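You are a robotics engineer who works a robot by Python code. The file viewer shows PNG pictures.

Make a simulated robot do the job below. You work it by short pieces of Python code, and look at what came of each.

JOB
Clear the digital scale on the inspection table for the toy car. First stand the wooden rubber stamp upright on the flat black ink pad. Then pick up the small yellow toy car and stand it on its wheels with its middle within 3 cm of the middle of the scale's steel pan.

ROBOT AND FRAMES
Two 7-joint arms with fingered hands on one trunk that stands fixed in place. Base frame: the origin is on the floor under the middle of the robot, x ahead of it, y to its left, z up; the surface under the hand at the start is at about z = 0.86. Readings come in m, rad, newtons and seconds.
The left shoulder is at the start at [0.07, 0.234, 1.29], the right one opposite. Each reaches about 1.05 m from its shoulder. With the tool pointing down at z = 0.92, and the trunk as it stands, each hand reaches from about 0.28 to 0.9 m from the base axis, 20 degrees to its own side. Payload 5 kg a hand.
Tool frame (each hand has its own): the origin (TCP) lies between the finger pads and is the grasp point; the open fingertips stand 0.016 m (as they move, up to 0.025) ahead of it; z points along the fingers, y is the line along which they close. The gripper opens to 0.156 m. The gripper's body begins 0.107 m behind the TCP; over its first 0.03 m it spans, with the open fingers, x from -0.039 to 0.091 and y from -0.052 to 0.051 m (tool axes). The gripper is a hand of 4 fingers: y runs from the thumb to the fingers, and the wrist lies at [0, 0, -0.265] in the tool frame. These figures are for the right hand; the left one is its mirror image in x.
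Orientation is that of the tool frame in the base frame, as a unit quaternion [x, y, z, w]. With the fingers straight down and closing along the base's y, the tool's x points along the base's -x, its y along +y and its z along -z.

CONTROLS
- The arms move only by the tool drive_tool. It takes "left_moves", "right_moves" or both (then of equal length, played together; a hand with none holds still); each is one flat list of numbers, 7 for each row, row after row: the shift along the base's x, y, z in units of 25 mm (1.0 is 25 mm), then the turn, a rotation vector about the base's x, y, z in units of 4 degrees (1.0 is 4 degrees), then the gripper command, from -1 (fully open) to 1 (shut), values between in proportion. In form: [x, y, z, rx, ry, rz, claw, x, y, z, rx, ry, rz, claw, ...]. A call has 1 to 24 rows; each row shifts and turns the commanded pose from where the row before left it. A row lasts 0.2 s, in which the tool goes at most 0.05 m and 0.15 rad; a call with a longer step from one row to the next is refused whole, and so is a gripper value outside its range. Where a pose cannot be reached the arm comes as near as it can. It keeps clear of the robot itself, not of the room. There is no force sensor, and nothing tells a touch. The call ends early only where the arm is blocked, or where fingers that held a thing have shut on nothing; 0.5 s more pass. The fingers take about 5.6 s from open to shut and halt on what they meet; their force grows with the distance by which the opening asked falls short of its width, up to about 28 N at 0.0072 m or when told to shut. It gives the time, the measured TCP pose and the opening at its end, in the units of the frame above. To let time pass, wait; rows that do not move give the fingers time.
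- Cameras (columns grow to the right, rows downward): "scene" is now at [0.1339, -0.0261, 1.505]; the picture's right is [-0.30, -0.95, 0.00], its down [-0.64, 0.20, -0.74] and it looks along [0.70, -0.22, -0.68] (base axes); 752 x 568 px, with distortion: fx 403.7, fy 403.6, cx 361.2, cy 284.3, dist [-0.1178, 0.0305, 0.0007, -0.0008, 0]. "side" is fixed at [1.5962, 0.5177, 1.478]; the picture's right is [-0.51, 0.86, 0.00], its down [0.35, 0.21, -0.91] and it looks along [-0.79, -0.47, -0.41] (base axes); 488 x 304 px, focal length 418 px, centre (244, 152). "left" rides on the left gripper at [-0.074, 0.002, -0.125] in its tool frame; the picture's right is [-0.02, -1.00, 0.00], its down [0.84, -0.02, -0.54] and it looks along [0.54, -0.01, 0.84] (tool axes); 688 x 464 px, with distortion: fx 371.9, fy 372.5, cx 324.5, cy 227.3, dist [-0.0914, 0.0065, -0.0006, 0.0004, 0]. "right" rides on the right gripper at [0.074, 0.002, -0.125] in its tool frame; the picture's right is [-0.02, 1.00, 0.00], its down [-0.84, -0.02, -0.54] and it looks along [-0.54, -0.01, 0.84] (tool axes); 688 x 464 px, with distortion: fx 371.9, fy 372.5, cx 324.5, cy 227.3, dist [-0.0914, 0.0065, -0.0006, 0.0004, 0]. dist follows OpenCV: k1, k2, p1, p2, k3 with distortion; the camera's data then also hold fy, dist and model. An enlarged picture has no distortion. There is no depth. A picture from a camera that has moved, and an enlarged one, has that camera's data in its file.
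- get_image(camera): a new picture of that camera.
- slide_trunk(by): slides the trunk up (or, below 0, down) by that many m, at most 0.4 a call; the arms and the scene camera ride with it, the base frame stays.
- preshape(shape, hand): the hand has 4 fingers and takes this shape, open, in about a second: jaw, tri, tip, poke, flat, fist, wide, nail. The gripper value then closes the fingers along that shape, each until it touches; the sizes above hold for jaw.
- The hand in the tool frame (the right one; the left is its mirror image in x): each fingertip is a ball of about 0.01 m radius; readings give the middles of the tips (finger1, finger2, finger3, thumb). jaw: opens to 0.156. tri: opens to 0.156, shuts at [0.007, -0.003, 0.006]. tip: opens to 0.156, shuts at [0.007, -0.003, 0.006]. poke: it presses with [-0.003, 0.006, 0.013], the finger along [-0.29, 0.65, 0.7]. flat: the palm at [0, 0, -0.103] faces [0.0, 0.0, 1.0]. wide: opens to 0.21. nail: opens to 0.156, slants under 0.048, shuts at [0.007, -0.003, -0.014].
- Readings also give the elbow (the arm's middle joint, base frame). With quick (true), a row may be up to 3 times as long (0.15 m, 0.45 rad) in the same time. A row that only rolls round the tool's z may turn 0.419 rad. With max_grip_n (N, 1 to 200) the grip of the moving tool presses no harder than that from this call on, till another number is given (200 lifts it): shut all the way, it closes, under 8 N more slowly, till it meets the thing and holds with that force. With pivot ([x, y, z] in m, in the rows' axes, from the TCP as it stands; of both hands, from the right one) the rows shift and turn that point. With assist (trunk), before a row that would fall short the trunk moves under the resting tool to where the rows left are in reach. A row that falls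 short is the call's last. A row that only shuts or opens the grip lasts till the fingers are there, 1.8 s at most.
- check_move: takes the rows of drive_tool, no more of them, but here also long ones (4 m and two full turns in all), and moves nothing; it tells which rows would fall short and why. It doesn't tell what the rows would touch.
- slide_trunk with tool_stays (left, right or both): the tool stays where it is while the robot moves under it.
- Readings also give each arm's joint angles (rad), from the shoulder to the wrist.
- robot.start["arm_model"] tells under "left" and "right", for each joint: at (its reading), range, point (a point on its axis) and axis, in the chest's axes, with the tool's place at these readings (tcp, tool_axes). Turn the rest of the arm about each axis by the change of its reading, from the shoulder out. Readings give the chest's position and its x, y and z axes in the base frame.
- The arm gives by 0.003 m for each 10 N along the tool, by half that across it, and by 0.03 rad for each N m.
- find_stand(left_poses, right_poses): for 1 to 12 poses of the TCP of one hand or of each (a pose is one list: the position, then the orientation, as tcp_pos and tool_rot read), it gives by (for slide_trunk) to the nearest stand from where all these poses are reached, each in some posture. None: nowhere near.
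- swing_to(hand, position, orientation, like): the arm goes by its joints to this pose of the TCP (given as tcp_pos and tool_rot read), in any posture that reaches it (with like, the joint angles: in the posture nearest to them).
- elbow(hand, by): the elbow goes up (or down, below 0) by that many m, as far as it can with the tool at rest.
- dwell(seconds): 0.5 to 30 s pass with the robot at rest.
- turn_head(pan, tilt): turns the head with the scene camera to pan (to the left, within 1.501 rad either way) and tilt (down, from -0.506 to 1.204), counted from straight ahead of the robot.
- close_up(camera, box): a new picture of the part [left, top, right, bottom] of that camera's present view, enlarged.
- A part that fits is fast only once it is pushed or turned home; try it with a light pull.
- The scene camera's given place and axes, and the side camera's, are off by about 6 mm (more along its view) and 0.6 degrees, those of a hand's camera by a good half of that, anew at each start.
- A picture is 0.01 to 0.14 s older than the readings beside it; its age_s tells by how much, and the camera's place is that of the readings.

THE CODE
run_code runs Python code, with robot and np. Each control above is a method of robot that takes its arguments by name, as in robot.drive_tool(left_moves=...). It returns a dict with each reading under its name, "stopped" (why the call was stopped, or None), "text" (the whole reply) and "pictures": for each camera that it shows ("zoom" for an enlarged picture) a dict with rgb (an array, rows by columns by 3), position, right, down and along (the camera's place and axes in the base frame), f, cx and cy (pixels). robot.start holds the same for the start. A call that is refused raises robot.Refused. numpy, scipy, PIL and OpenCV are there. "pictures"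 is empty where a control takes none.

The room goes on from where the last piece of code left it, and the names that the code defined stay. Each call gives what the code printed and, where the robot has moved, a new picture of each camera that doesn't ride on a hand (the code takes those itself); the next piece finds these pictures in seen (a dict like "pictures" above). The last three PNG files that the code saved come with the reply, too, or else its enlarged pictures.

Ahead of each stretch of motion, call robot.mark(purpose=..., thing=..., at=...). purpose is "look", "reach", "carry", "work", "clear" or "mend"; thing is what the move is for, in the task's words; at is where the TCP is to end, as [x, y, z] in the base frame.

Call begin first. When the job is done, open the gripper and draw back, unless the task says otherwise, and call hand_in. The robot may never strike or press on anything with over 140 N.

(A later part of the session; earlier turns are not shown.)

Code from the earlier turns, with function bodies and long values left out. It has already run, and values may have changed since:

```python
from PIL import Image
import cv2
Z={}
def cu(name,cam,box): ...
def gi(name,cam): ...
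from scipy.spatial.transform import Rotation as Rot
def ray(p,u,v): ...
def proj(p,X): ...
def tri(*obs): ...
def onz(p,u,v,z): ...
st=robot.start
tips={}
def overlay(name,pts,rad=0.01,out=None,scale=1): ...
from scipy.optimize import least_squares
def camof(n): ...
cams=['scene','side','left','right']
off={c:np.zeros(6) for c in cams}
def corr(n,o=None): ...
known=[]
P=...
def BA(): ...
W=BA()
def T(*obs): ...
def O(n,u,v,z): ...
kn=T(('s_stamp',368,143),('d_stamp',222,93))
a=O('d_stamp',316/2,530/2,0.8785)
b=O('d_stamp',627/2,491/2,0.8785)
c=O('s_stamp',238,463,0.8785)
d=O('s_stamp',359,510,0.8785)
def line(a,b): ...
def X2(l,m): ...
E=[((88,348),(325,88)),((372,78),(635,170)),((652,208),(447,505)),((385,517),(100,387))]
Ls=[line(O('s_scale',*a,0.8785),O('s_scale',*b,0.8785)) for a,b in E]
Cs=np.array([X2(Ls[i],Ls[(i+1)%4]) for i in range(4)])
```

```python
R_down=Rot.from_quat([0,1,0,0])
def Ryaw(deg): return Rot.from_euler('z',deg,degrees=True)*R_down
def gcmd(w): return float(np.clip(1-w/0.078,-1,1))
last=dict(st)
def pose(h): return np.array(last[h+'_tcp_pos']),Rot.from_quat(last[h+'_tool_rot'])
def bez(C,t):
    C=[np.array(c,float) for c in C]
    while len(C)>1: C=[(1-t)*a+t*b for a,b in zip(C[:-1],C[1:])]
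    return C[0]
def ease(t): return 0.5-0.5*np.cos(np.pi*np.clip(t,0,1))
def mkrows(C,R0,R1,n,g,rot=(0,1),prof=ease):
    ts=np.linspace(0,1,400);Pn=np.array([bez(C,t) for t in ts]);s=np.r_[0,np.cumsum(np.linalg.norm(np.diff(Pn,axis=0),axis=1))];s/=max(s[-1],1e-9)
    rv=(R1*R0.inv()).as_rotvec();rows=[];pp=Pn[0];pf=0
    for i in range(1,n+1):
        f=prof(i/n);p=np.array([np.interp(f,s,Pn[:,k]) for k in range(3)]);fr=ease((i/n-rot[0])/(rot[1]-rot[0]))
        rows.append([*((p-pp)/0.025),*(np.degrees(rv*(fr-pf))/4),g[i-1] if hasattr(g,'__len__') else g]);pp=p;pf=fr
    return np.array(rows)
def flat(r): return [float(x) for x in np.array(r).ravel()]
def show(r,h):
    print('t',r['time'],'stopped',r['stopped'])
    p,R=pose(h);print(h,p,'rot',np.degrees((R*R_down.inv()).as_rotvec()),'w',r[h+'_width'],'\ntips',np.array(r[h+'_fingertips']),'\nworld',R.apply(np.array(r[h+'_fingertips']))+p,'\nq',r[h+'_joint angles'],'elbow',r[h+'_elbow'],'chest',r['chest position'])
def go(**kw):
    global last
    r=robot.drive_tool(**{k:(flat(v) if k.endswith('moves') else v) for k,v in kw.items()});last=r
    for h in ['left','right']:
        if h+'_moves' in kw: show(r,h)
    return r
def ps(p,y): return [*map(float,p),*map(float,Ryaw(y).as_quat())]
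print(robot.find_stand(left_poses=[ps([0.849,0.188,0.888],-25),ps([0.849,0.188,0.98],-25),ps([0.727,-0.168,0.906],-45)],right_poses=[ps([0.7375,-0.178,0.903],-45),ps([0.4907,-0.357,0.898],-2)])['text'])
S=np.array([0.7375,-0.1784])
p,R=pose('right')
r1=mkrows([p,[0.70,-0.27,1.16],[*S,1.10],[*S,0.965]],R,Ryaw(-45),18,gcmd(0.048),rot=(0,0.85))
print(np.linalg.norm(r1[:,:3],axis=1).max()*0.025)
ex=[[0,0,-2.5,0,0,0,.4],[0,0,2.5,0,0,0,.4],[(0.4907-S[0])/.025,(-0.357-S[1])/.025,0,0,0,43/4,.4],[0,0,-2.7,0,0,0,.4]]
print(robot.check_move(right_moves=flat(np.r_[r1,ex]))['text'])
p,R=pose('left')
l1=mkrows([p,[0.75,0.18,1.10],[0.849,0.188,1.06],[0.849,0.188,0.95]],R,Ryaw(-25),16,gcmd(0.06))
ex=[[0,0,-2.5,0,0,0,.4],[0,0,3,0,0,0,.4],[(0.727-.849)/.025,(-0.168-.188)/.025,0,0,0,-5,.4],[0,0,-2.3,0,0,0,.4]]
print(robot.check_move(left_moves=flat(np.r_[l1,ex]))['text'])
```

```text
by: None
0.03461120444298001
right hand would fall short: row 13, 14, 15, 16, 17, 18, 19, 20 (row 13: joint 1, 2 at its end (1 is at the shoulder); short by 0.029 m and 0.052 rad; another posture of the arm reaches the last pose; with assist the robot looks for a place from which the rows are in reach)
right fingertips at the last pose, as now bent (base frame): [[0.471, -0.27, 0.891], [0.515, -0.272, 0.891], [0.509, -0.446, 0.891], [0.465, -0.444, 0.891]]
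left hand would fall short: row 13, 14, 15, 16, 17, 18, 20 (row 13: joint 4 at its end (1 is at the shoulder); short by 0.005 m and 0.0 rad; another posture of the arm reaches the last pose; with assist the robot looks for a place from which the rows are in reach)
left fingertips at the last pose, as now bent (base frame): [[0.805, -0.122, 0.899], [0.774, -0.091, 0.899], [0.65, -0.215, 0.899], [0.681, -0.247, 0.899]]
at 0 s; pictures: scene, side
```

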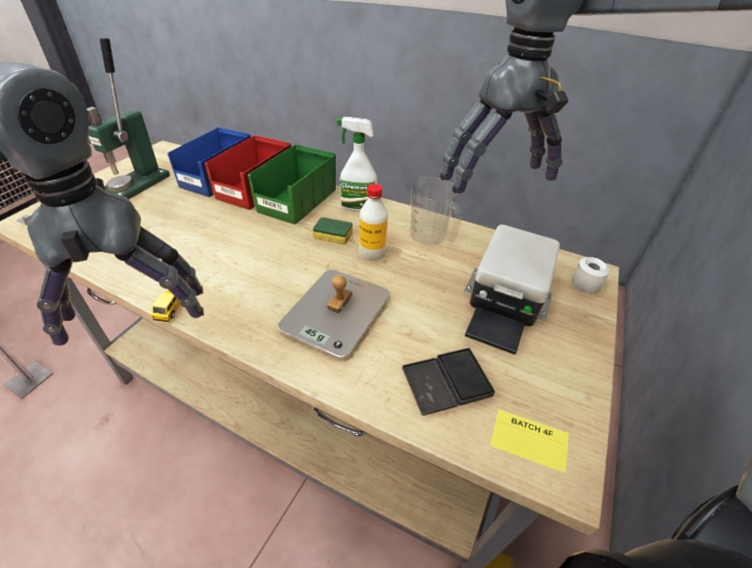

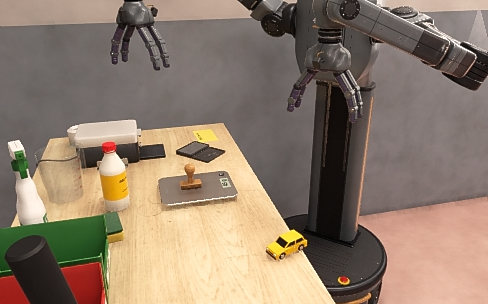

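```python
AM=st['arm_model']
def fk(h,q,chest=None):
    m=AM[h];chest=np.array(last['chest position']) if chest is None else chest
    R=np.eye(3);t=np.zeros(3);pts=[]
    for i in range(7):
        a=np.array(m['axis'][i]);a=a/np.linalg.norm(a);p=np.array(m['point'][i]);pts.append(R@p+t+chest)
        Ri=Rot.from_rotvec(a*(q[i]-m['at'][i])).as_matrix()
        t=R@(p-Ri@p)+t;R=R@Ri
    return R@np.array(m['tcp'])+t+chest,Rot.from_matrix(R@np.array(m['tool_axes']).T),np.array(pts)
def ik(h,p,Rt,q0,ez=None):
    lo,hi=np.array(AM[h]['range']).T
    def r(q):
        a,b,pts=fk(h,q);x=[*(a-p)*10,*(b*Rt.inv()).as_rotvec()*3,*(0.003*(q-q0))]
        if ez is not None: x.append((pts[3,2]-ez)*0.5)
        return np.array(x)
    s=least_squares(r,np.clip(q0,lo+1e-3,hi-1e-3),bounds=(lo,hi));return s.x,np.linalg.norm(s.fun[:6])
q0=np.array(st['right_joint angles'])
rng=np.random.default_rng(0)
lo,hi=np.array(AM['right']['range']).T
for tgt,y in [([*S,1.05],-45),([*S,0.903],-45),([0.4907,-0.357,0.898],-2)]:
  print(tgt)
  for ez in [1.40,1.32,1.25,1.18]:
    sols=[]
    for k in range(10):
        q,e=ik('right',np.array(tgt),Ryaw(y),q0 if k==0 else rng.uniform(lo,hi),ez)
        if e<0.005 and abs(fk('right',q)[2][3,2]-ez)<0.01 and all(np.abs(q-s).max()>0.3 for s in sols): sols.append(q)
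    for q in sols: print(' ',ez,np.round(q,2),fk('right',q)[2][3],'margin',np.minimum(q-lo,hi-q).min().round(2))
```

```text
[np.float64(0.7375), np.float64(-0.1784), 1.05]
  1.4 [ 1.99  0.49 -2.29  1.11 -1.    1.32  2.76] [ 0.3726 -0.3782  1.4007] margin 0.24
  1.4 [ 1.98  0.54 -2.09  1.43  1.97 -1.34 -0.03] [ 0.3676 -0.3891  1.3993] margin 0.48
  1.32 [ 1.68  0.63 -1.67  1.44  1.66 -1.55  0.02] [ 0.3724 -0.4137  1.3197] margin 0.46
  1.25 [ 1.41  0.57 -1.21  1.08 -1.82  1.74  2.82] [ 0.3802 -0.3981  1.2509] margin 0.18
  1.18 [ 1.15  0.44 -0.7   1.12 -2.25  1.94  2.73] [ 0.3794 -0.3638  1.1796] margin 0.06
  1.18 [ 1.16  0.49 -0.92  1.42  1.12 -1.93 -0.05] [ 0.3747 -0.3746  1.1798] margin 0.08
[np.float64(0.7375), np.float64(-0.1784), 0.903]
  1.4 [ 1.97  0.28 -2.53  1.34  2.27 -0.94 -0.15] [ 0.3966 -0.3127  1.3988] margin 0.04
  1.32 [ 1.72  0.49 -2.21  1.04 -1.14  1.17  2.78] [ 0.3928 -0.3741  1.3195] margin 0.23
  1.32 [ 1.71  0.53 -2.06  1.38  1.78 -1.19 -0.  ] [ 0.3874 -0.386   1.3191] margin 0.51
  1.25 [ 1.45  0.57 -1.68  1.02 -1.57  1.38  2.82] [ 0.382  -0.3944  1.2497] margin 0.18
  1.18 [ 1.18  0.57 -1.29  1.38  1.24 -1.57 -0.03] [ 0.3629 -0.3975  1.1794] margin 0.44
  1.18 [ 1.18  0.54 -1.15  1.04 -1.96  1.57  2.78] [ 0.3685 -0.3877  1.1804] margin 0.22
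[0.4907, -0.357, 0.898]
  1.4 [-0.64  2.04  0.15  1.91 -1.35  0.96  2.07] [ 0.1938 -0.545   1.4001] margin 0.51
  1.4 [-0.58  2.01  0.14  2.25  1.57 -0.97 -0.7 ] [ 0.1819 -0.5495  1.3999] margin 0.26
  1.32 [-0.96  1.78  0.61  1.91 -1.57  1.19  2.1 ] [ 0.1616 -0.5729  1.3204] margin 0.19
  1.32 [ 2.16  1.36 -2.52  1.91 -1.58  1.19  2.1 ] [ 0.161  -0.5732  1.3186] margin 0.05
  1.32 [ 2.2   1.41 -2.57  2.25  1.41 -1.22 -0.72] [ 0.1472 -0.5771  1.3116] margin 0.0
  1.25 [ 0.82  1.43 -1.06  1.91 -1.74  1.38  2.08] [ 0.1384 -0.5772  1.2481] margin 0.6
  1.25 [ 0.74  1.46 -1.06  2.24  1.31 -1.38 -0.75] [ 0.1282 -0.5793  1.2506] margin 0.27
  1.18 [ 0.09  1.28 -0.35  2.24  1.18 -1.56 -0.8 ] [ 0.1109 -0.5665  1.1805] margin 0.28
at 0 s; pictures: none, as the robot has not moved
```

```python
for uv in [(160,437),(330,343),(413,288),(505,232)]:
    X=O('L0',*uv,0);print('wall foot',X,X[0]+X[1])
for uv in [(625,290),(618,400),(610,540)]:
    X=O('s0',*uv,0);print('wall foot s',X,X[0]+X[1])
for uv in [(619,268),(599,527),(165,141)]:
    X=O('s0',*uv,0.86);print('table',X,X[0]+X[1],X[0]-X[1])
qt,e=ik('right',np.array([*S,1.08]),Ryaw(-45),np.array([1.6,0.58,-1.6,1.1,-1.5,1.55,2.82]),1.33)
for f in np.linspace(0,1,9):
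    q=q0+(qt-q0)*f;a,b,pts=fk('right',q);print(round(f,2),a,b.apply([0,0,1]),pts[3])
print(robot.find_stand(right_poses=[ps([0.7375,-0.178,0.903],-45),ps([0.4907,-0.357,0.898],-2)])['text'])
print(robot.find_stand(left_poses=[ps([0.849,0.188,0.888],-25)])['text'])
print(robot.find_stand(left_poses=[ps([0.727,-0.168,0.906],-45)])['text'])
```

```text
wall foot [-1.9053  1.2073  0.    ] -0.6980501015093341
wall foot [-0.8722  0.082   0.    ] -0.7901584145501662
wall foot [-0.4917 -0.2805  0.    ] -0.7722014053040366
wall foot [-0.1804 -0.6193  0.    ] -0.7996632988997214
wall foot s [ 1.2228 -1.9921  0.    ] -0.7692929689641275
wall foot s [ 0.651  -1.4048  0.    ] -0.7538068814190131
wall foot s [ 0.204  -0.9742  0.    ] -0.7702334184155329
table [ 0.67   -0.9217  0.86  ] -0.2517556267391867 1.5917434041251004
table [ 0.1803 -0.4311  0.86  ] -0.25081523232469793 0.6113658494135621
table [1.8713 0.2689 0.86  ] 2.1402671807270077 1.6024244111556039
0.0 [ 0.6357 -0.432   1.2089] [ 0.0012  0.0009 -1.    ] [ 0.2129 -0.4662  1.5133]
0.12 [ 0.5813 -0.5694  1.216 ] [ 0.0891  0.0695 -0.9936] [ 0.1373 -0.5236  1.4789]
0.25 [ 0.5327 -0.6385  1.1617] [ 0.1364  0.1895 -0.9724] [ 0.0904 -0.5634  1.413 ]
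0.38 [ 0.5226 -0.6342  1.0785] [ 0.1415  0.3338 -0.9319] [ 0.084  -0.5831  1.3343]
0.5 [ 0.5542 -0.5676  1.0066] [ 0.0955  0.457  -0.8843] [ 0.1186 -0.5821  1.2647]
0.62 [ 0.6082 -0.462   0.9719] [ 0.007   0.5091 -0.8607] [ 0.184  -0.5609  1.2234]
0.75 [ 0.6616 -0.3462  0.9784] [-0.0806  0.4524 -0.8882] [ 0.2624 -0.5216  1.2215]
0.88 [ 0.7037 -0.2462  1.0167] [-0.0999  0.2753 -0.9562] [ 0.3329 -0.4675  1.26  ]
1.0 [ 0.7375 -0.1784  1.08  ] [ 0. -0. -1.] [ 0.3777 -0.4024  1.33  ]
by: -0.1
by: None
by: None
at 0 s; pictures: scene, side
```

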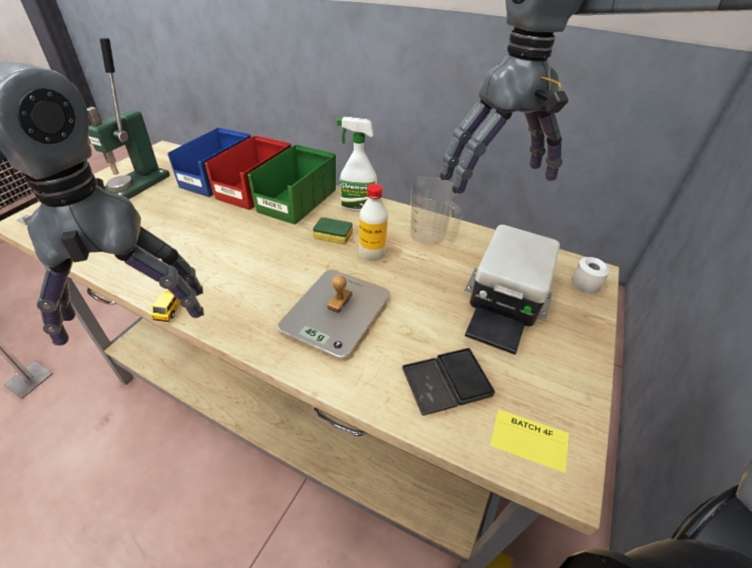

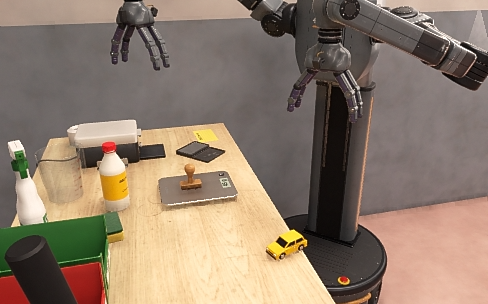

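```python
from scipy.optimize import minimize
print('printer top',[O('s0',*uv,0.97) for uv in [(477,278),(545,299),(559,243),(499,224)]],[O('R0',*uv,0.97) for uv in [(180,8),(298,105),(193,227)]])
goal=np.array([*S,0.99])
def evalsw(q1,n=13):
    Fs=[fk('right',q0+(q1-q0)*f) for f in np.linspace(0,1,n)];A=np.array([f[0] for f in Fs])
    L=np.linalg.norm(np.diff(A,axis=0),axis=1).sum();d=A[-1]-A[0]
    t=np.clip((A-A[0])@d/(d@d),0,1);dev=np.linalg.norm(A-A[0]-t[:,None]*d,axis=1).max()
    sink=min(A[0,2],A[-1,2])-A[:,2].min()
    return A,L,dev,sink,Fs[-1][1],Fs[-1][2]
def cost(q1):
    A,L,dev,sink,R,pts=evalsw(q1)
    c=L+np.linalg.norm(A[-1]-goal)*1.1+0.12*(R*Ryaw(-45).inv()).magnitude()
    c+=200*max(0,dev-0.17)**2+200*max(0,sink-0.025)**2+200*max(0,1.09-A[:,2].min())**2
    return c
for qi in [qt,np.array([1.2,0.9,-1.3,1.7,-1.4,1.6,2.3])]:
    s=minimize(cost,qi,bounds=list(zip(lo+0.15,hi-0.15)),method='L-BFGS-B',options=dict(maxiter=80))
    A,L,dev,sink,R,pts=evalsw(s.x);print(s.fun,s.x,L,dev,sink,np.degrees((R*R_down.inv()).as_rotvec()),pts[3]);print(A)
```

```text
printer top [array([ 0.638, -0.442,  0.97 ]), array([ 0.5439, -0.5426,  0.97  ]), array([ 0.6928, -0.6928,  0.97  ]), array([ 0.7996, -0.5949,  0.97  ])] [array([ 0.5621, -0.5582,  0.97  ]), array([ 0.6529, -0.4583,  0.97  ]), array([ 0.7924, -0.5934,  0.97  ])]
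0.3661660063547666 [-0.978   2.4156  0.766   1.2813 -1.037   1.3624  2.6759] 0.20282384267018363 0.0069887760210044034 0.0 [  0.   0. -45.] [ 0.3142 -0.4495  1.4254]
[[ 0.6357 -0.432   1.2089]
 [ 0.6431 -0.4198  1.1993]
 [ 0.6501 -0.4075  1.1895]
 [ 0.6566 -0.395   1.1796]
 [ 0.6628 -0.3824  1.1695]
 [ 0.6685 -0.3697  1.1594]
 [ 0.6739 -0.3569  1.1493]
 [ 0.6788 -0.3441  1.1392]
 [ 0.6833 -0.3313  1.1291]
 [ 0.6874 -0.3186  1.1191]
 [ 0.6911 -0.3059  1.1091]
 [ 0.6945 -0.2934  1.0993]
 [ 0.6976 -0.281   1.0896]]
0.36619074714954475 [-0.9713  2.4156  0.7619  1.2936 -1.0355  1.3589  2.6842] 0.20430580475629206 0.007040314819686918 0.0 [ -0.  -0. -45.] [ 0.3133 -0.4496  1.4269]
[[ 0.6357 -0.432   1.2089]
 [ 0.6429 -0.4196  1.1992]
 [ 0.6497 -0.407   1.1893]
 [ 0.656  -0.3943  1.1793]
 [ 0.662  -0.3815  1.1693]
 [ 0.6675 -0.3686  1.1591]
 [ 0.6726 -0.3555  1.149 ]
 [ 0.6773 -0.3425  1.1389]
 [ 0.6816 -0.3295  1.1288]
 [ 0.6855 -0.3164  1.1188]
 [ 0.689  -0.3035  1.109 ]
 [ 0.6922 -0.2907  1.0993]
 [ 0.695  -0.278   1.0897]]
at 0 s; pictures: none, as the robot has not moved
```

```python
l2=lo+0.15;h2=hi-0.15;l2[0]=0.3;h2[1]=1.25
cands=[]
for qi in [qt,np.array([1.2,0.9,-1.3,1.7,-1.4,1.6,2.3]),np.array([0.6,1.1,-1.0,1.9,-1.4,1.6,2.0])]:
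    s=minimize(cost,qi,bounds=list(zip(l2,h2)),method='L-BFGS-B',options=dict(maxiter=80))
    cands.append(s.x)
    A,L,dev,sink,R,pts=evalsw(s.x);print(s.fun,s.x,L,dev,sink,np.degrees((R*R_down.inv()).as_rotvec()),pts[3]);print(A)
```

```text
0.6140027372411744 [ 0.3     1.25    0.1015  1.8283 -1.5936  1.5528  2.6392] 0.22944272286061515 0.09262266436473024 0.013861171305946662 [ 26.2107 -15.6962 -43.9555] [ 0.1335 -0.5679  1.1965]
[[ 0.6357 -0.432   1.2089]
 [ 0.6177 -0.4531  1.206 ]
 [ 0.6016 -0.4687  1.2002]
 [ 0.5878 -0.4787  1.1924]
 [ 0.577  -0.4834  1.1833]
 [ 0.5693 -0.4831  1.1738]
 [ 0.5649 -0.478   1.1648]
 [ 0.5638 -0.4684  1.1571]
 [ 0.5657 -0.4548  1.1514]
 [ 0.5704 -0.4375  1.1485]
 [ 0.5772 -0.4169  1.149 ]
 [ 0.5856 -0.3934  1.1535]
 [ 0.595  -0.3675  1.1624]]
0.6140027372285519 [ 0.3     1.25    0.1015  1.8283 -1.5937  1.5528  2.6392] 0.2294392268978047 0.09262209317689606 0.013861505288962794 [ 26.2101 -15.6965 -43.9553] [ 0.1335 -0.5679  1.1965]
[[ 0.6357 -0.432   1.2089]
 [ 0.6177 -0.4531  1.206 ]
 [ 0.6016 -0.4687  1.2002]
 [ 0.5878 -0.4787  1.1924]
 [ 0.577  -0.4834  1.1833]
 [ 0.5693 -0.4831  1.1738]
 [ 0.5649 -0.478   1.1648]
 [ 0.5638 -0.4684  1.1571]
 [ 0.5657 -0.4548  1.1514]
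 [ 0.5704 -0.4375  1.1485]
 [ 0.5772 -0.4169  1.149 ]
 [ 0.5856 -0.3934  1.1535]
 [ 0.595  -0.3675  1.1624]]
0.6140027372516412 [ 0.3     1.25    0.1015  1.8283 -1.5936  1.5528  2.6392] 0.22944015072318424 0.09262175713841292 0.013862120880990592 [ 26.2109 -15.6968 -43.9553] [ 0.1335 -0.5679  1.1965]
[[ 0.6357 -0.432   1.2089]
 [ 0.6177 -0.4531  1.206 ]
 [ 0.6016 -0.4687  1.2002]
 [ 0.5878 -0.4787  1.1924]
 [ 0.577  -0.4834  1.1833]
 [ 0.5693 -0.4831  1.1738]
 [ 0.5649 -0.478   1.1648]
 [ 0.5638 -0.4684  1.1571]
 [ 0.5657 -0.4548  1.1514]
 [ 0.5704 -0.4375  1.1485]
 [ 0.5772 -0.4169  1.149 ]
 [ 0.5856 -0.3934  1.1535]
 [ 0.595  -0.3675  1.1624]]
at 0 s; pictures: none, as the robot has not moved
```

```python
def follow(h,q,rows,verbose=False):
    lo,hi=np.array(AM[h]['range']).T
    p,R,_=fk(h,q);out=[]
    for r in rows:
        p=p+r[:3]*0.025;R=Rot.from_rotvec(np.radians(r[3:6]*4))*R
        q,e=ik(h,p,R,q);out.append([*q,e,np.minimum(q-lo,hi-q).min(),*fk(h,q)[2][3]])
    return np.array(out)
PAD=np.array([0.4907,-0.3573])
for w,q1min in [(0.12,0.3),(0.12,0.6),(0.3,0.5),(0.3,0.8)]:
    def cost(q1):
        A,L,dev,sink,R,pts=evalsw(q1)
        c=L+np.linalg.norm(A[-1]-goal)*1.2+w*(R*Ryaw(-45).inv()).magnitude()
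        return c+200*max(0,dev-0.15)**2+200*max(0,sink-0.025)**2+200*max(0,1.11-A[:,2].min())**2
    l2[0]=q1min
    s=minimize(cost,cands[0],bounds=list(zip(l2,h2)),method='L-BFGS-B',options=dict(maxiter=80));cands.append(s.x)
    A,L,dev,sink,R,pts=evalsw(s.x);print('\n',s.x,L,dev,sink,np.degrees((R*R_down.inv()).as_rotvec()),A[6],A[-1])
    rows=np.r_[mkrows([A[-1],[0.68,-0.25,1.14],[*S,1.08],[*S,0.903]],R,Ryaw(-45),12,0.4),mkrows([[*S,0.903],[*S,1.0],[*PAD,1.0],[*PAD,0.898]],Ryaw(-45),Ryaw(-2),8,0.4)]
    print(np.round(follow('right',s.x,rows)[1::2],2))
```

```text
[ 0.3     1.25    0.0419  1.8336 -1.5774  1.4756  2.6497] 0.25669614287983017 0.09737849212407178 0.013338366885356168 [ 28.4241 -15.3586 -43.8308] [ 0.5689 -0.4783  1.1527] [ 0.6044 -0.3489  1.145 ]
[[ 0.51  1.17 -0.14  1.8  -1.66  1.55  2.69  0.    0.31  0.17 -0.55  1.18]
 [ 0.81  0.94 -0.38  1.68 -1.86  1.71  2.76  0.    0.24  0.25 -0.51  1.16]
 [ 0.96  0.72 -0.58  1.49 -2.05  1.77  2.79  0.    0.22  0.31 -0.45  1.15]
 [ 1.    0.57 -0.71  1.28 -2.17  1.75  2.76  0.    0.24  0.34 -0.41  1.14]
 [ 1.    0.48 -0.78  1.12 -2.23  1.71  2.73  0.    0.27  0.35 -0.38  1.14]
 [ 1.    0.45 -0.8   1.06 -2.25  1.7   2.72  0.    0.29  0.36 -0.37  1.13]
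 [ 1.    0.54 -0.78  1.21 -2.2   1.78  2.65  0.    0.22  0.35 -0.39  1.14]
 [ 0.83  0.89 -0.7   1.62 -2.01  1.82  2.46  0.    0.18  0.26 -0.49  1.15]
 [ 0.57  1.31 -0.65  1.9  -1.8   1.58  2.19  0.    0.42  0.15 -0.57  1.21]
 [ 0.48  1.39 -0.69  1.91 -1.79  1.44  2.07  0.    0.57  0.13 -0.57  1.23]]

 [ 0.6     1.25   -0.2859  1.8325 -1.6115  1.5409  2.748 ] 0.35736208022593585 0.12886284284811034 0.017225350785064597 [ 22.9833 -11.7707 -44.2525] [ 0.5487 -0.5029  1.1456] [ 0.6014 -0.3188  1.1321]
[[ 0.73  1.14 -0.37  1.78 -1.7   1.63  2.77  0.    0.23  0.2  -0.55  1.19]
 [ 0.93  0.92 -0.54  1.63 -1.87  1.74  2.8   0.    0.2   0.27 -0.5   1.18]
 [ 1.04  0.71 -0.69  1.43 -2.02  1.77  2.8   0.    0.2   0.32 -0.45  1.17]
 [ 1.05  0.58 -0.79  1.24 -2.12  1.73  2.77  0.    0.23  0.35 -0.41  1.16]
 [ 1.04  0.5  -0.85  1.11 -2.18  1.69  2.75  0.    0.26  0.36 -0.38  1.15]
 [ 1.03  0.48 -0.87  1.06 -2.19  1.68  2.73  0.    0.27  0.36 -0.37  1.14]
 [ 1.04  0.57 -0.85  1.2  -2.14  1.76  2.66  0.    0.25  0.35 -0.4   1.15]
 [ 0.89  0.92 -0.78  1.62 -1.96  1.79  2.47  0.    0.22  0.26 -0.5   1.16]
 [ 0.66  1.33 -0.76  1.89 -1.77  1.55  2.2   0.    0.45  0.15 -0.57  1.22]
 [ 0.58  1.4  -0.8   1.91 -1.78  1.42  2.07  0.    0.59  0.13 -0.58  1.23]]

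 [ 0.5     1.25   -0.1446  1.8784 -1.7132  1.8571  2.7404] 0.3159267329300736 0.12167389560488201 0.007607793889901293 [  7.32    -5.1042 -44.9103] [ 0.5118 -0.4993  1.1451] [ 0.5332 -0.3704  1.1174]
[[ 0.66  1.13 -0.26  1.83 -1.8   1.93  2.76  0.    0.08  0.19 -0.55  1.19]
 [ 0.91  0.91 -0.46  1.66 -1.95  2.01  2.78  0.    0.    0.27 -0.5   1.17]
 [ 1.06  0.67 -0.63  1.41 -2.11  1.98  2.78  0.    0.03  0.34 -0.44  1.17]
 [ 1.06  0.52 -0.72  1.21 -2.21  1.85  2.75  0.    0.15  0.36 -0.39  1.16]
 [ 1.01  0.46 -0.76  1.1  -2.26  1.75  2.72  0.    0.26  0.36 -0.37  1.14]
 [ 0.99  0.45 -0.78  1.06 -2.27  1.71  2.71  0.    0.29  0.36 -0.36  1.13]
 [ 0.99  0.53 -0.76  1.21 -2.22  1.79  2.64  0.    0.21  0.35 -0.39  1.14]
 [ 0.82  0.88 -0.68  1.62 -2.03  1.84  2.45  0.    0.17  0.26 -0.49  1.14]
 [ 0.54  1.3  -0.61  1.9  -1.81  1.59  2.19  0.    0.41  0.15 -0.57  1.21]
 [ 0.44  1.38 -0.65  1.91 -1.8   1.45  2.06  0.    0.56  0.13 -0.57  1.22]]

 [ 0.8     1.25   -0.4533  1.8861 -1.65    1.8571  2.8506] 0.38611853392042916 0.15216888559817512 0.01696129042962924 [  6.9946  -3.7033 -44.9293] [ 0.5008 -0.506   1.1468] [ 0.5336 -0.3284  1.132 ]
[[ 0.88  1.14 -0.51  1.82 -1.72  1.91  2.86  0.    0.1   0.21 -0.55  1.21]
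 [ 1.04  0.92 -0.63  1.63 -1.87  1.97  2.85  0.    0.04  0.28 -0.5   1.2 ]
 [ 1.14  0.69 -0.76  1.37 -2.02  1.92  2.81  0.    0.09  0.34 -0.44  1.19]
 [ 1.12  0.55 -0.84  1.18 -2.12  1.8   2.77  0.    0.21  0.36 -0.4   1.17]
 [ 1.07  0.5  -0.88  1.09 -2.16  1.7   2.75  0.    0.25  0.36 -0.38  1.15]
 [ 1.05  0.48 -0.89  1.05 -2.18  1.67  2.74  0.    0.26  0.36 -0.37  1.15]
 [ 1.05  0.57 -0.87  1.2  -2.12  1.75  2.67  0.    0.26  0.35 -0.4   1.15]
 [ 0.9   0.93 -0.81  1.61 -1.95  1.78  2.48  0.    0.23  0.27 -0.5   1.17]
 [ 0.69  1.34 -0.79  1.89 -1.77  1.55  2.2   0.    0.46  0.15 -0.57  1.22]
 [ 0.61  1.41 -0.83  1.91 -1.77  1.41  2.07  0.    0.6   0.13 -0.58  1.24]]
at 0 s; pictures: none, as the robot has not moved
```

```python
qs=np.array([0.45,1.25,-0.13,1.83,-1.6,1.51,2.69])
A,L,dev,sink,R,pts=evalsw(qs);print(A[-1],L,dev,sink)
robot.mark(purpose="reach",thing="wooden rubber stamp",at=[float(S[0]),float(S[1]),0.903])
r=robot.swing_to(hand='right',position=[float(x) for x in A[-1]],orientation=[float(x) for x in R.as_quat()],like=[float(x) for x in qs]);last=r;show(r,'right')
p,R=pose('right')
rows=mkrows([p,[0.68,-0.25,1.13],[*S,1.08],[*S,0.965]],R,Ryaw(-45),15,gcmd(0.048),rot=(0,0.9))
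c=robot.check_move(right_moves=flat(np.r_[rows,[[0,0,-2.5,0,0,0,.4]]]));print(c['text'])
if 'short' not in c['text']:
    go(right_moves=rows)
    gi('R1','right')
```

```text
[ 0.6032 -0.3335  1.1332] 0.3123636388959449 0.11580414714308725 0.014289043501490628
t 4.0 stopped None
right [ 0.6036 -0.3332  1.1322] rot [ 25.2775 -13.1728 -43.6719] w 0.1559 
tips [[ 0.0218  0.0873  0.0064]
 [-0.023   0.087   0.0062]
 [-0.0217 -0.0872  0.0057]
 [ 0.0223 -0.0866  0.0061]] 
world [[ 0.6441 -0.2601  1.1662]
 [ 0.6754 -0.2921  1.1681]
 [ 0.5674 -0.4025  1.0876]
 [ 0.5369 -0.3708  1.0856]] 
q [0.461, 1.271, -0.157, 1.831, -1.587, 1.489, 2.693] elbow [0.1455, -0.5702, 1.2061] chest [0.0003, -0.0004, 1.2903]
every row is in reach
right fingertips at the last pose, as now bent (base frame): [[0.783, -0.102, 0.897], [0.814, -0.133, 0.897], [0.691, -0.256, 0.897], [0.66, -0.225, 0.897]]
t 7.3 stopped None
right [ 0.7378 -0.1792  0.9663] rot [  0.353    0.2353 -45.1778] w 0.0479 
tips [[ 0.0214  0.0334  0.0056]
 [-0.0219  0.033   0.006 ]
 [-0.0226 -0.0332  0.0056]
 [ 0.0224 -0.0342  0.0058]] 
world [[ 0.7464 -0.1404  0.961 ]
 [ 0.7766 -0.1714  0.9603]
 [ 0.7302 -0.2186  0.9604]
 [ 0.6977 -0.1874  0.9605]] 
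q [1.098, 0.489, -0.843, 1.098, -2.168, 1.772, 2.751] elbow [0.3667, -0.3784, 1.1653] chest [0.0003, -0.0003, 1.2903]
R1 (464, 688, 3) {'position': array([ 0.6862, -0.1266,  1.0922]), 'right': array([0.725 , 0.6887, 0.0024]), 'down': array([ 0.5783, -0.6107,  0.541 ]), 'along': array([ 0.374 , -0.3909, -0.8411]), 'f': 371.9, 'cx': 324.5, 'cy': 227.3, 'fy': 372.5, 'dist': array([-0.0914,  0.0065, -0.0006,  0.0004,  0.    ]), 'model': 'radial', 'age_s': 0.031}
at 7 s; pictures: scene, side, R1.png
```

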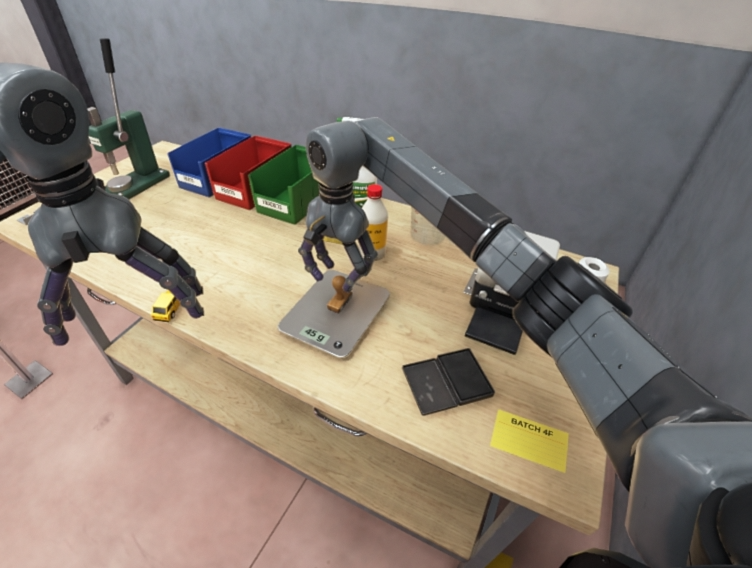

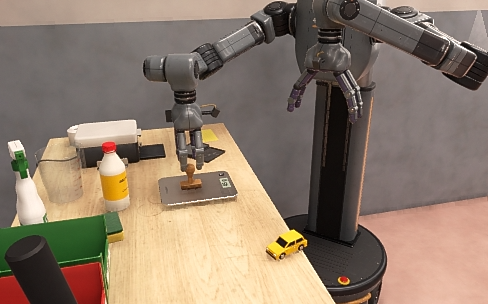

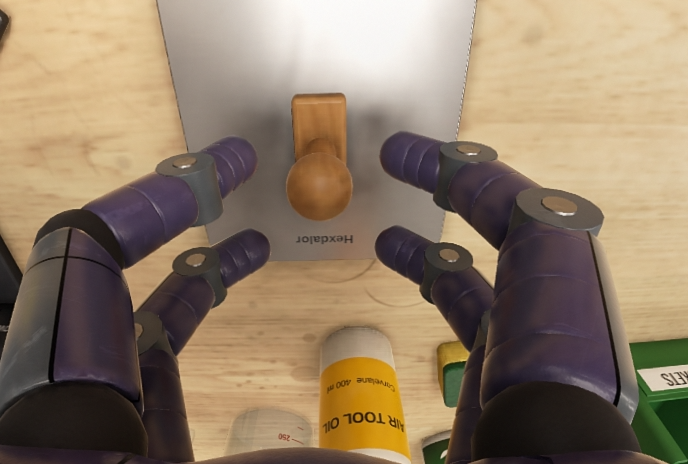

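```python
def wtips(h):
    p,R=pose(h);return R.apply(np.array(last[h+'_fingertips']))+p
def ov(name,items,scale=1):
    p=corr(name);im=np.ascontiguousarray(p['rgb'].copy())
    if scale!=1: im=cv2.resize(im,None,fx=scale,fy=scale,interpolation=cv2.INTER_CUBIC)
    for X,rad in items:
        u,v=proj(p,X);z=(np.array(X)-p['position'])@p['along']
        cv2.circle(im,(int(round(u*scale)),int(round(v*scale))),max(2,int(round(p['f']*rad/z*scale))),(0,255,0),1)
    Image.fromarray(im).save(name+'.png')
it=[(X,0.01) for X in wtips('right')]+[([*S,0.9398],0.0157)]+[(X,0) for X in [[0.726,-0.1473,0.894],[0.7059,-0.1684,0.894],[0.7488,-0.2097,0.894],[0.726,-0.1491,0.8785],[0.7082,-0.1673,0.8785]]]
cu('d_1','side',[150,145,235,198]);ov('d_1',it,2)
cu('s_1','scene',[285,240,390,320]);ov('s_1',it)
cu('R_1','right',[180,80,470,290]);ov('R_1',it,1.4)
```

```text
d_1 (304, 488, 3) {'position': array([1.5962, 0.5177, 1.478 ]), 'right': array([-0.5099,  0.8602,  0.    ]), 'down': array([ 0.3513,  0.2082, -0.9128]), 'along': array([-0.7852, -0.4655, -0.4083]), 'f': 2395.4, 'cx': 539.4, 'cy': 40.2, 'age_s': 0.023}
s_1 (567, 752, 3) {'position': array([ 0.1339, -0.026 ,  1.5056]), 'right': array([-0.2966, -0.955 ,  0.    ]), 'down': array([-0.6446,  0.2002, -0.7378]), 'along': array([ 0.7046, -0.2189, -0.675 ]), 'f': 2844.5, 'cx': 544.0, 'cy': 314.1, 'age_s': 0.019}
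R_1 (459, 688, 3) {'position': array([ 0.6862, -0.1266,  1.0922]), 'right': array([0.725 , 0.6887, 0.0024]), 'down': array([ 0.5783, -0.6107,  0.541 ]), 'along': array([ 0.374 , -0.3909, -0.8411]), 'f': 792.9, 'cx': 342.9, 'cy': 322.7, 'age_s': 0.031}
at 7 s; pictures: d_1.png, s_1.png, R_1.png
```

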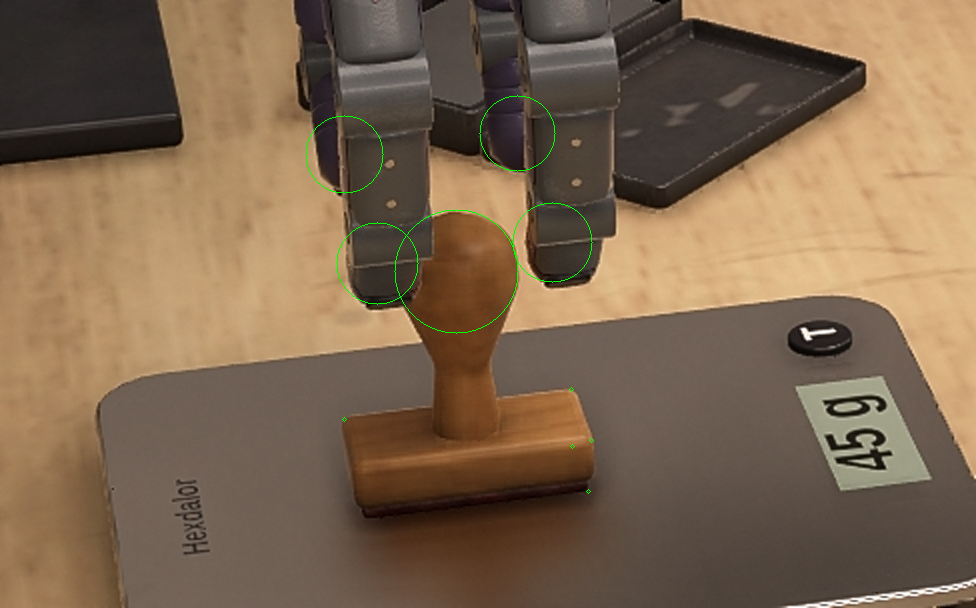

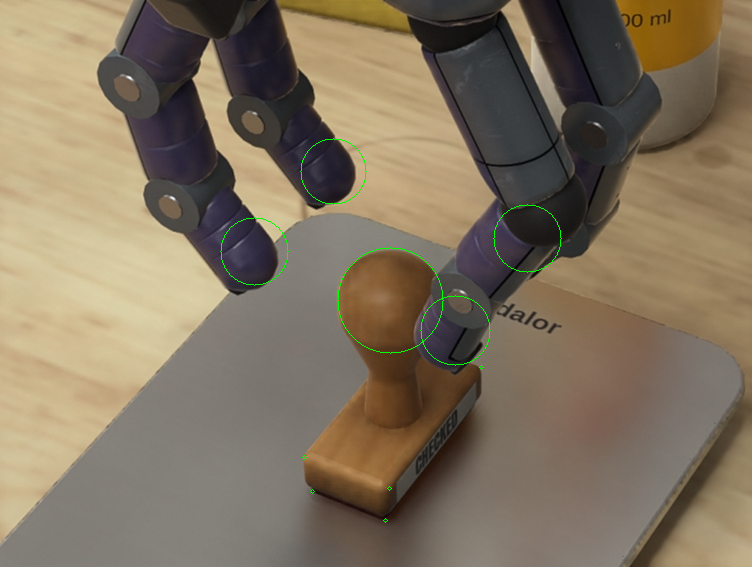

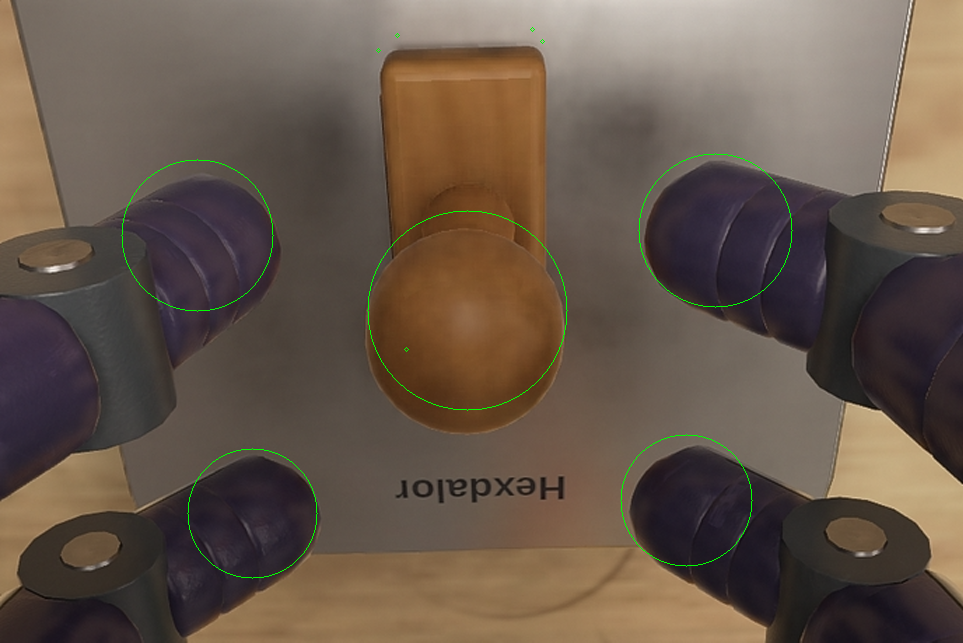

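```python
t=wtips('right')
for X,uv in zip(t,[(718,235),(692,509),(256,520),(205,250)]): known.append((X,'R_1',np.array(uv)/1.4,0.0007))
for X,uv in zip(t[[0,1,3]],[(246,257),(324,175),(447,335)]): known.append((X,'s_1',np.array(uv),0.0009))
for X,uv in zip(t,[(563,244),(386,266),(353,152),(523,133)]): known.append((X,'d_1',np.array(uv)/2,0.0009))
P['knob']=[('s_stamp',368,143),('d_stamp',222,93),('R_1',465/1.4,331/1.4),('s_1',390,303)]
P['b1']=[('s_stamp',226,405),('d_stamp',633/2,423/2),('R_1',543/1.4,73/1.4)]
P['b2']=[('s_stamp',368,455),('d_stamp',303,176),('R_1',384/1.4,77/1.4)]
P['rub']=[('d_stamp',627/2,491/2),('s_stamp',238,463)]
P['H']=[('s_stamp',481,131),('d_stamp',83/2,574/2),('R_1',557/1.4,487/1.4),('R_scale',176,382)]
W=BA()
```

```text
scene [ 0.0047  0.0063 -0.0041  0.0067  0.0102 -0.0085]
side [-0.0025 -0.0063 -0.0054 -0.0032 -0.0007  0.0107]
left [-0.0015  0.0006  0.0034  0.0007  0.009   0.0001]
right [ 0.0039 -0.0002 -0.0065 -0.0019 -0.0073  0.0042]
rms 0.6747674160536145 2.0554553692292266
knob [ 0.7384 -0.1799  0.9397]
T [ 0.6263 -0.1452  0.8799]
d1 [ 0.6948 -0.0935  0.8779]
d2 [ 0.6523 -0.1355  0.8783]
d3 [ 0.6356 -0.119   0.878 ]
d4 [ 0.6776 -0.0768  0.8782]
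p1 [ 0.5461 -0.3246  0.8755]
p2 [ 0.5437 -0.3955  0.8757]
p3 [ 0.4369 -0.3918  0.8742]
p4 [ 0.439  -0.3221  0.8741]
lid1 [ 0.5487 -0.2527  0.8669]
paper [ 0.4105 -0.3881  0.8586]
r1 [0.8267 0.2166 0.8962]
r2 [0.812  0.1855 0.8963]
r3 [0.8658 0.1981 0.8961]
b1 [ 0.7277 -0.1492  0.8937]
b2 [ 0.7076 -0.17    0.8939]
rub [ 0.7272 -0.1508  0.8785]
H [ 0.8018 -0.2185  0.8792]
at 7 s; pictures: none, as the robot has not moved
```

```python
S=np.array([0.7388,-0.1802])
p,R=pose('right')
robot.mark(purpose="reach",thing="wooden rubber stamp",at=[float(S[0]),float(S[1]),0.897])
rows=mkrows([p,[*S,0.94],[*S,0.8968]],R,Ryaw(-45.3),6,gcmd(0.048))
rows=np.r_[rows,[[0,0,0,0,0,0,1]]]
r=go(right_moves=rows,max_grip_n=10);print(r['text'][:200])
gi('R2','right');cu('s_2','scene',[295,255,385,325]);p=cu('d_2','side',[160,152,225,196]);Image.fromarray(p['rgb']).resize((976,608),Image.BICUBIC).save('d_2.png')
```

```text
t 10.3 stopped None
right [ 0.7392 -0.1796  0.8967] rot [ -0.2351  -0.2351 -45.0281] w 0.027 
tips [[ 0.0223  0.0215  0.0055]
 [-0.0215  0.0226  0.0057]
 [-0.022  -0.0223  0.006 ]
 [ 0.0219 -0.0221  0.0063]] 
world [[ 0.7387 -0.1487  0.891 ]
 [ 0.7704 -0.1789  0.8911]
 [ 0.739  -0.211   0.8909]
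 [ 0.7081 -0.1798  0.8903]] 
q [1.031, 0.473, -0.876, 1.045, -2.199, 1.66, 2.731] elbow [0.3576, -0.3721, 1.141] chest [0.0004, -0.0003, 1.2903]
time: 10.3
left_tcp_pos: [0.5644, 0.155, 1.1253]
left_tool_rot: [0.0, 1.0, 0.0, 0.001]
left_width: 0.1558
left_shape: jaw
left_fingertips: [[-0.0224, 0.0881, 0.0068], [0.0221, 0.0878, 0.0061], [0.0216
R2 (464, 688, 3) {'position': array([ 0.687 , -0.1265,  1.0212]), 'right': array([ 0.7232,  0.6907, -0.0003]), 'down': array([ 0.5771, -0.6042,  0.5495]), 'along': array([ 0.3793, -0.3975, -0.8355]), 'f': 371.9, 'cx': 324.5, 'cy': 227.3, 'fy': 372.5, 'dist': array([-0.0914,  0.0065, -0.0006,  0.0004,  0.    ]), 'model': 'radial', 'age_s': 0.022}
s_2 (567, 752, 3) {'position': array([ 0.134 , -0.026 ,  1.5056]), 'right': array([-0.2966, -0.955 ,  0.0001]), 'down': array([-0.6446,  0.2002, -0.7378]), 'along': array([ 0.7046, -0.2189, -0.675 ]), 'f': 3261.8, 'cx': 548.0, 'cy': 237.3, 'age_s': 0.042}
d_2 (304, 488, 3) {'position': array([1.5962, 0.5177, 1.478 ]), 'right': array([-0.5099,  0.8602,  0.    ]), 'down': array([ 0.3513,  0.2082, -0.9128]), 'along': array([-0.7852, -0.4655, -0.4083]), 'f': 2885.4, 'cx': 599.8, 'cy': 0.0, 'age_s': 0.047}
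at 10 s; pictures: scene, side, R2.png, s_2.png, d_2.png
```

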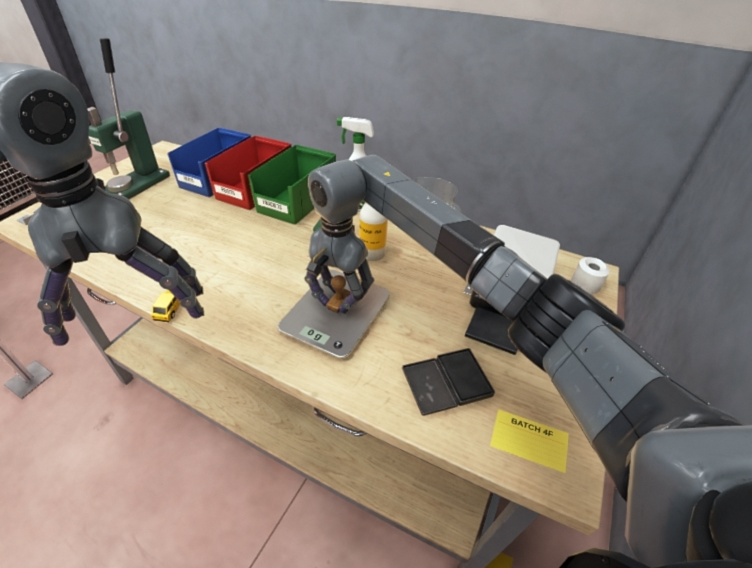

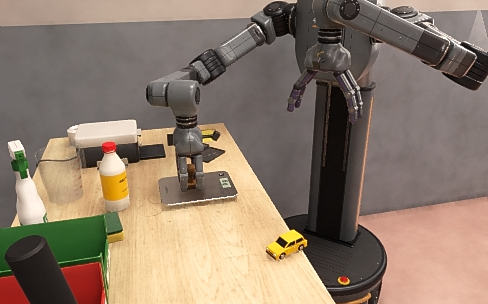

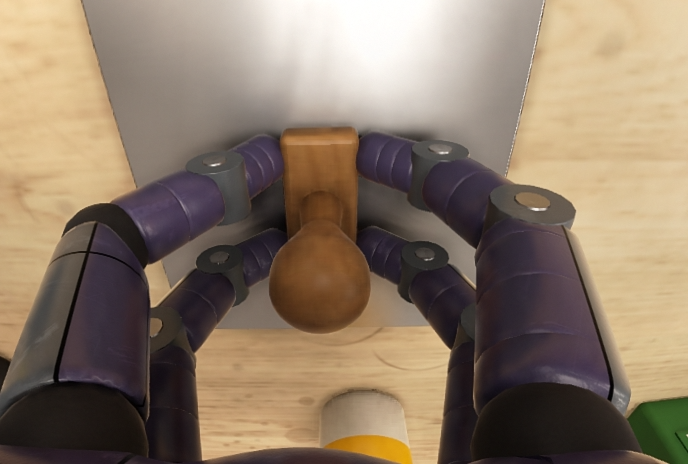

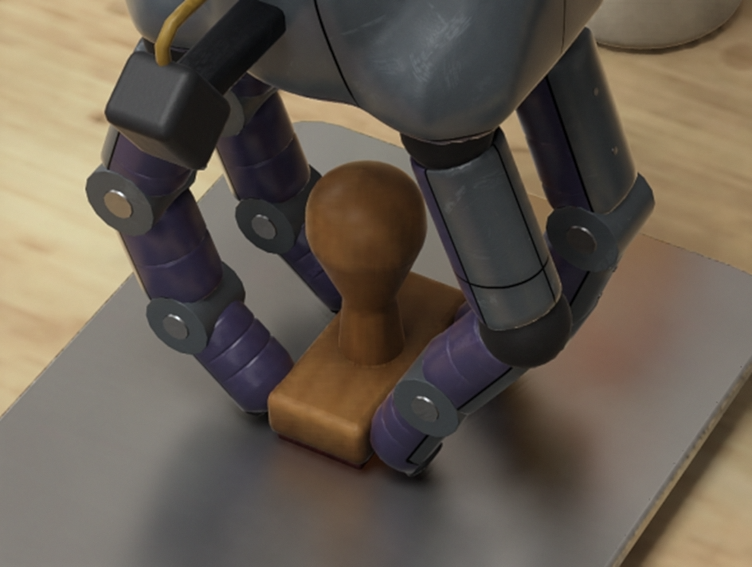

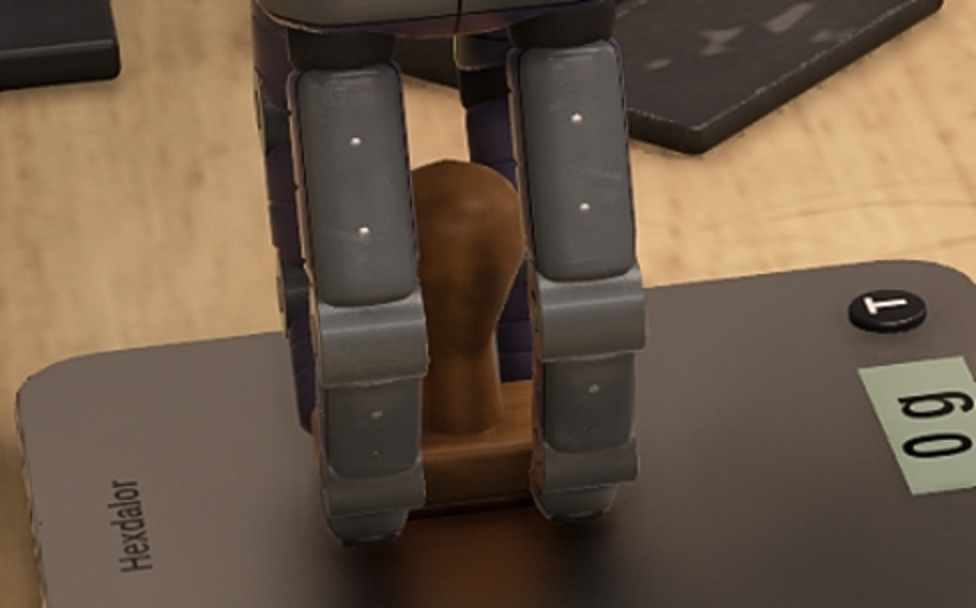

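```python
print('knob now',T(('s_2',366,220),('d_2',450/2,231/2),('R2',319.5,282)))
PAD=np.mean([W[k] for k in ['p1','p2','p3','p4']],0)[:2];print(PAD)
p,R=pose('right')
rows=mkrows([p,[*p[:2],1.0],[*PAD,1.0],[*PAD,0.918]],R,Ryaw(-1.7),14,1,rot=(0.12,0.92))
c=robot.check_move(right_moves=flat(np.r_[rows,[[0,0,-1.1,0,0,0,1]]]));print(c['text'],np.linalg.norm(rows[:,:3],axis=1).max()*.025)
if 'short' not in c['text']:
    robot.mark(purpose="carry",thing="wooden rubber stamp",at=[float(PAD[0]),float(PAD[1]),0.892])
    go(right_moves=rows)
    gi('R3','right');cu('s_3','scene',[400,310,530,415]);p=cu('d_3','side',[160,117,235,167]);Image.fromarray(p['rgb']).resize((976,608),Image.BICUBIC).save('d_3.png')
```

```text
knob now (array([ 0.7393, -0.1789,  0.94  ]), array([0.0004, 0.0005, 0.0004]))
[ 0.4914 -0.3585]
every row is in reach
right fingertips at the last pose, as now bent (base frame): [[0.469, -0.336, 0.884], [0.513, -0.337, 0.884], [0.512, -0.381, 0.884], [0.468, -0.38, 0.884]] 0.04057171480020578
t 13.6 stopped None
right [ 0.4916 -0.3597  0.9176] rot [ 0.1146  0.3437 -1.7187] w 0.0272 
tips [[ 0.0223  0.0215  0.0055]
 [-0.0215  0.0226  0.0057]
 [-0.022  -0.0223  0.006 ]
 [ 0.0219 -0.0221  0.0063]] 
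world [[ 0.4699 -0.3375  0.9123]
 [ 0.5137 -0.3377  0.9118]
 [ 0.5129 -0.3826  0.9114]
 [ 0.469  -0.3811  0.9114]] 
q [0.538, 1.407, -0.716, 1.922, -1.758, 1.463, 2.058] elbow [0.1304, -0.5765, 1.2378] chest [0.001, -0.0002, 1.2902]
R3 (464, 688, 3) {'position': array([ 0.4162, -0.3555,  1.0441]), 'right': array([0.0536, 0.9986, 0.0032]), 'down': array([ 0.8401, -0.0468,  0.5403]), 'along': array([ 0.5397, -0.0263, -0.8415]), 'f': 371.9, 'cx': 324.5, 'cy': 227.3, 'fy': 372.5, 'dist': array([-0.0914,  0.0065, -0.0006,  0.0004,  0.    ]), 'model': 'radial', 'age_s': 0.028}
s_3 (567, 752, 3) {'position': array([ 0.1339, -0.0262,  1.5049]), 'right': array([-0.2967, -0.955 , -0.0001]), 'down': array([-0.6446,  0.2003, -0.7378]), 'along': array([ 0.7046, -0.2189, -0.675 ]), 'f': 2092.9, 'cx': -177.3, 'cy': -133.3, 'age_s': 0.049}
d_3 (304, 488, 3) {'position': array([1.5962, 0.5177, 1.478 ]), 'right': array([-0.5099,  0.8602,  0.    ]), 'down': array([ 0.3513,  0.2082, -0.9128]), 'along': array([-0.7852, -0.4655, -0.4083]), 'f': 2539.1, 'cx': 526.7, 'cy': 212.8, 'age_s': 0.02}
at 14 s; pictures: scene, side, R3.png, s_3.png, d_3.png
```

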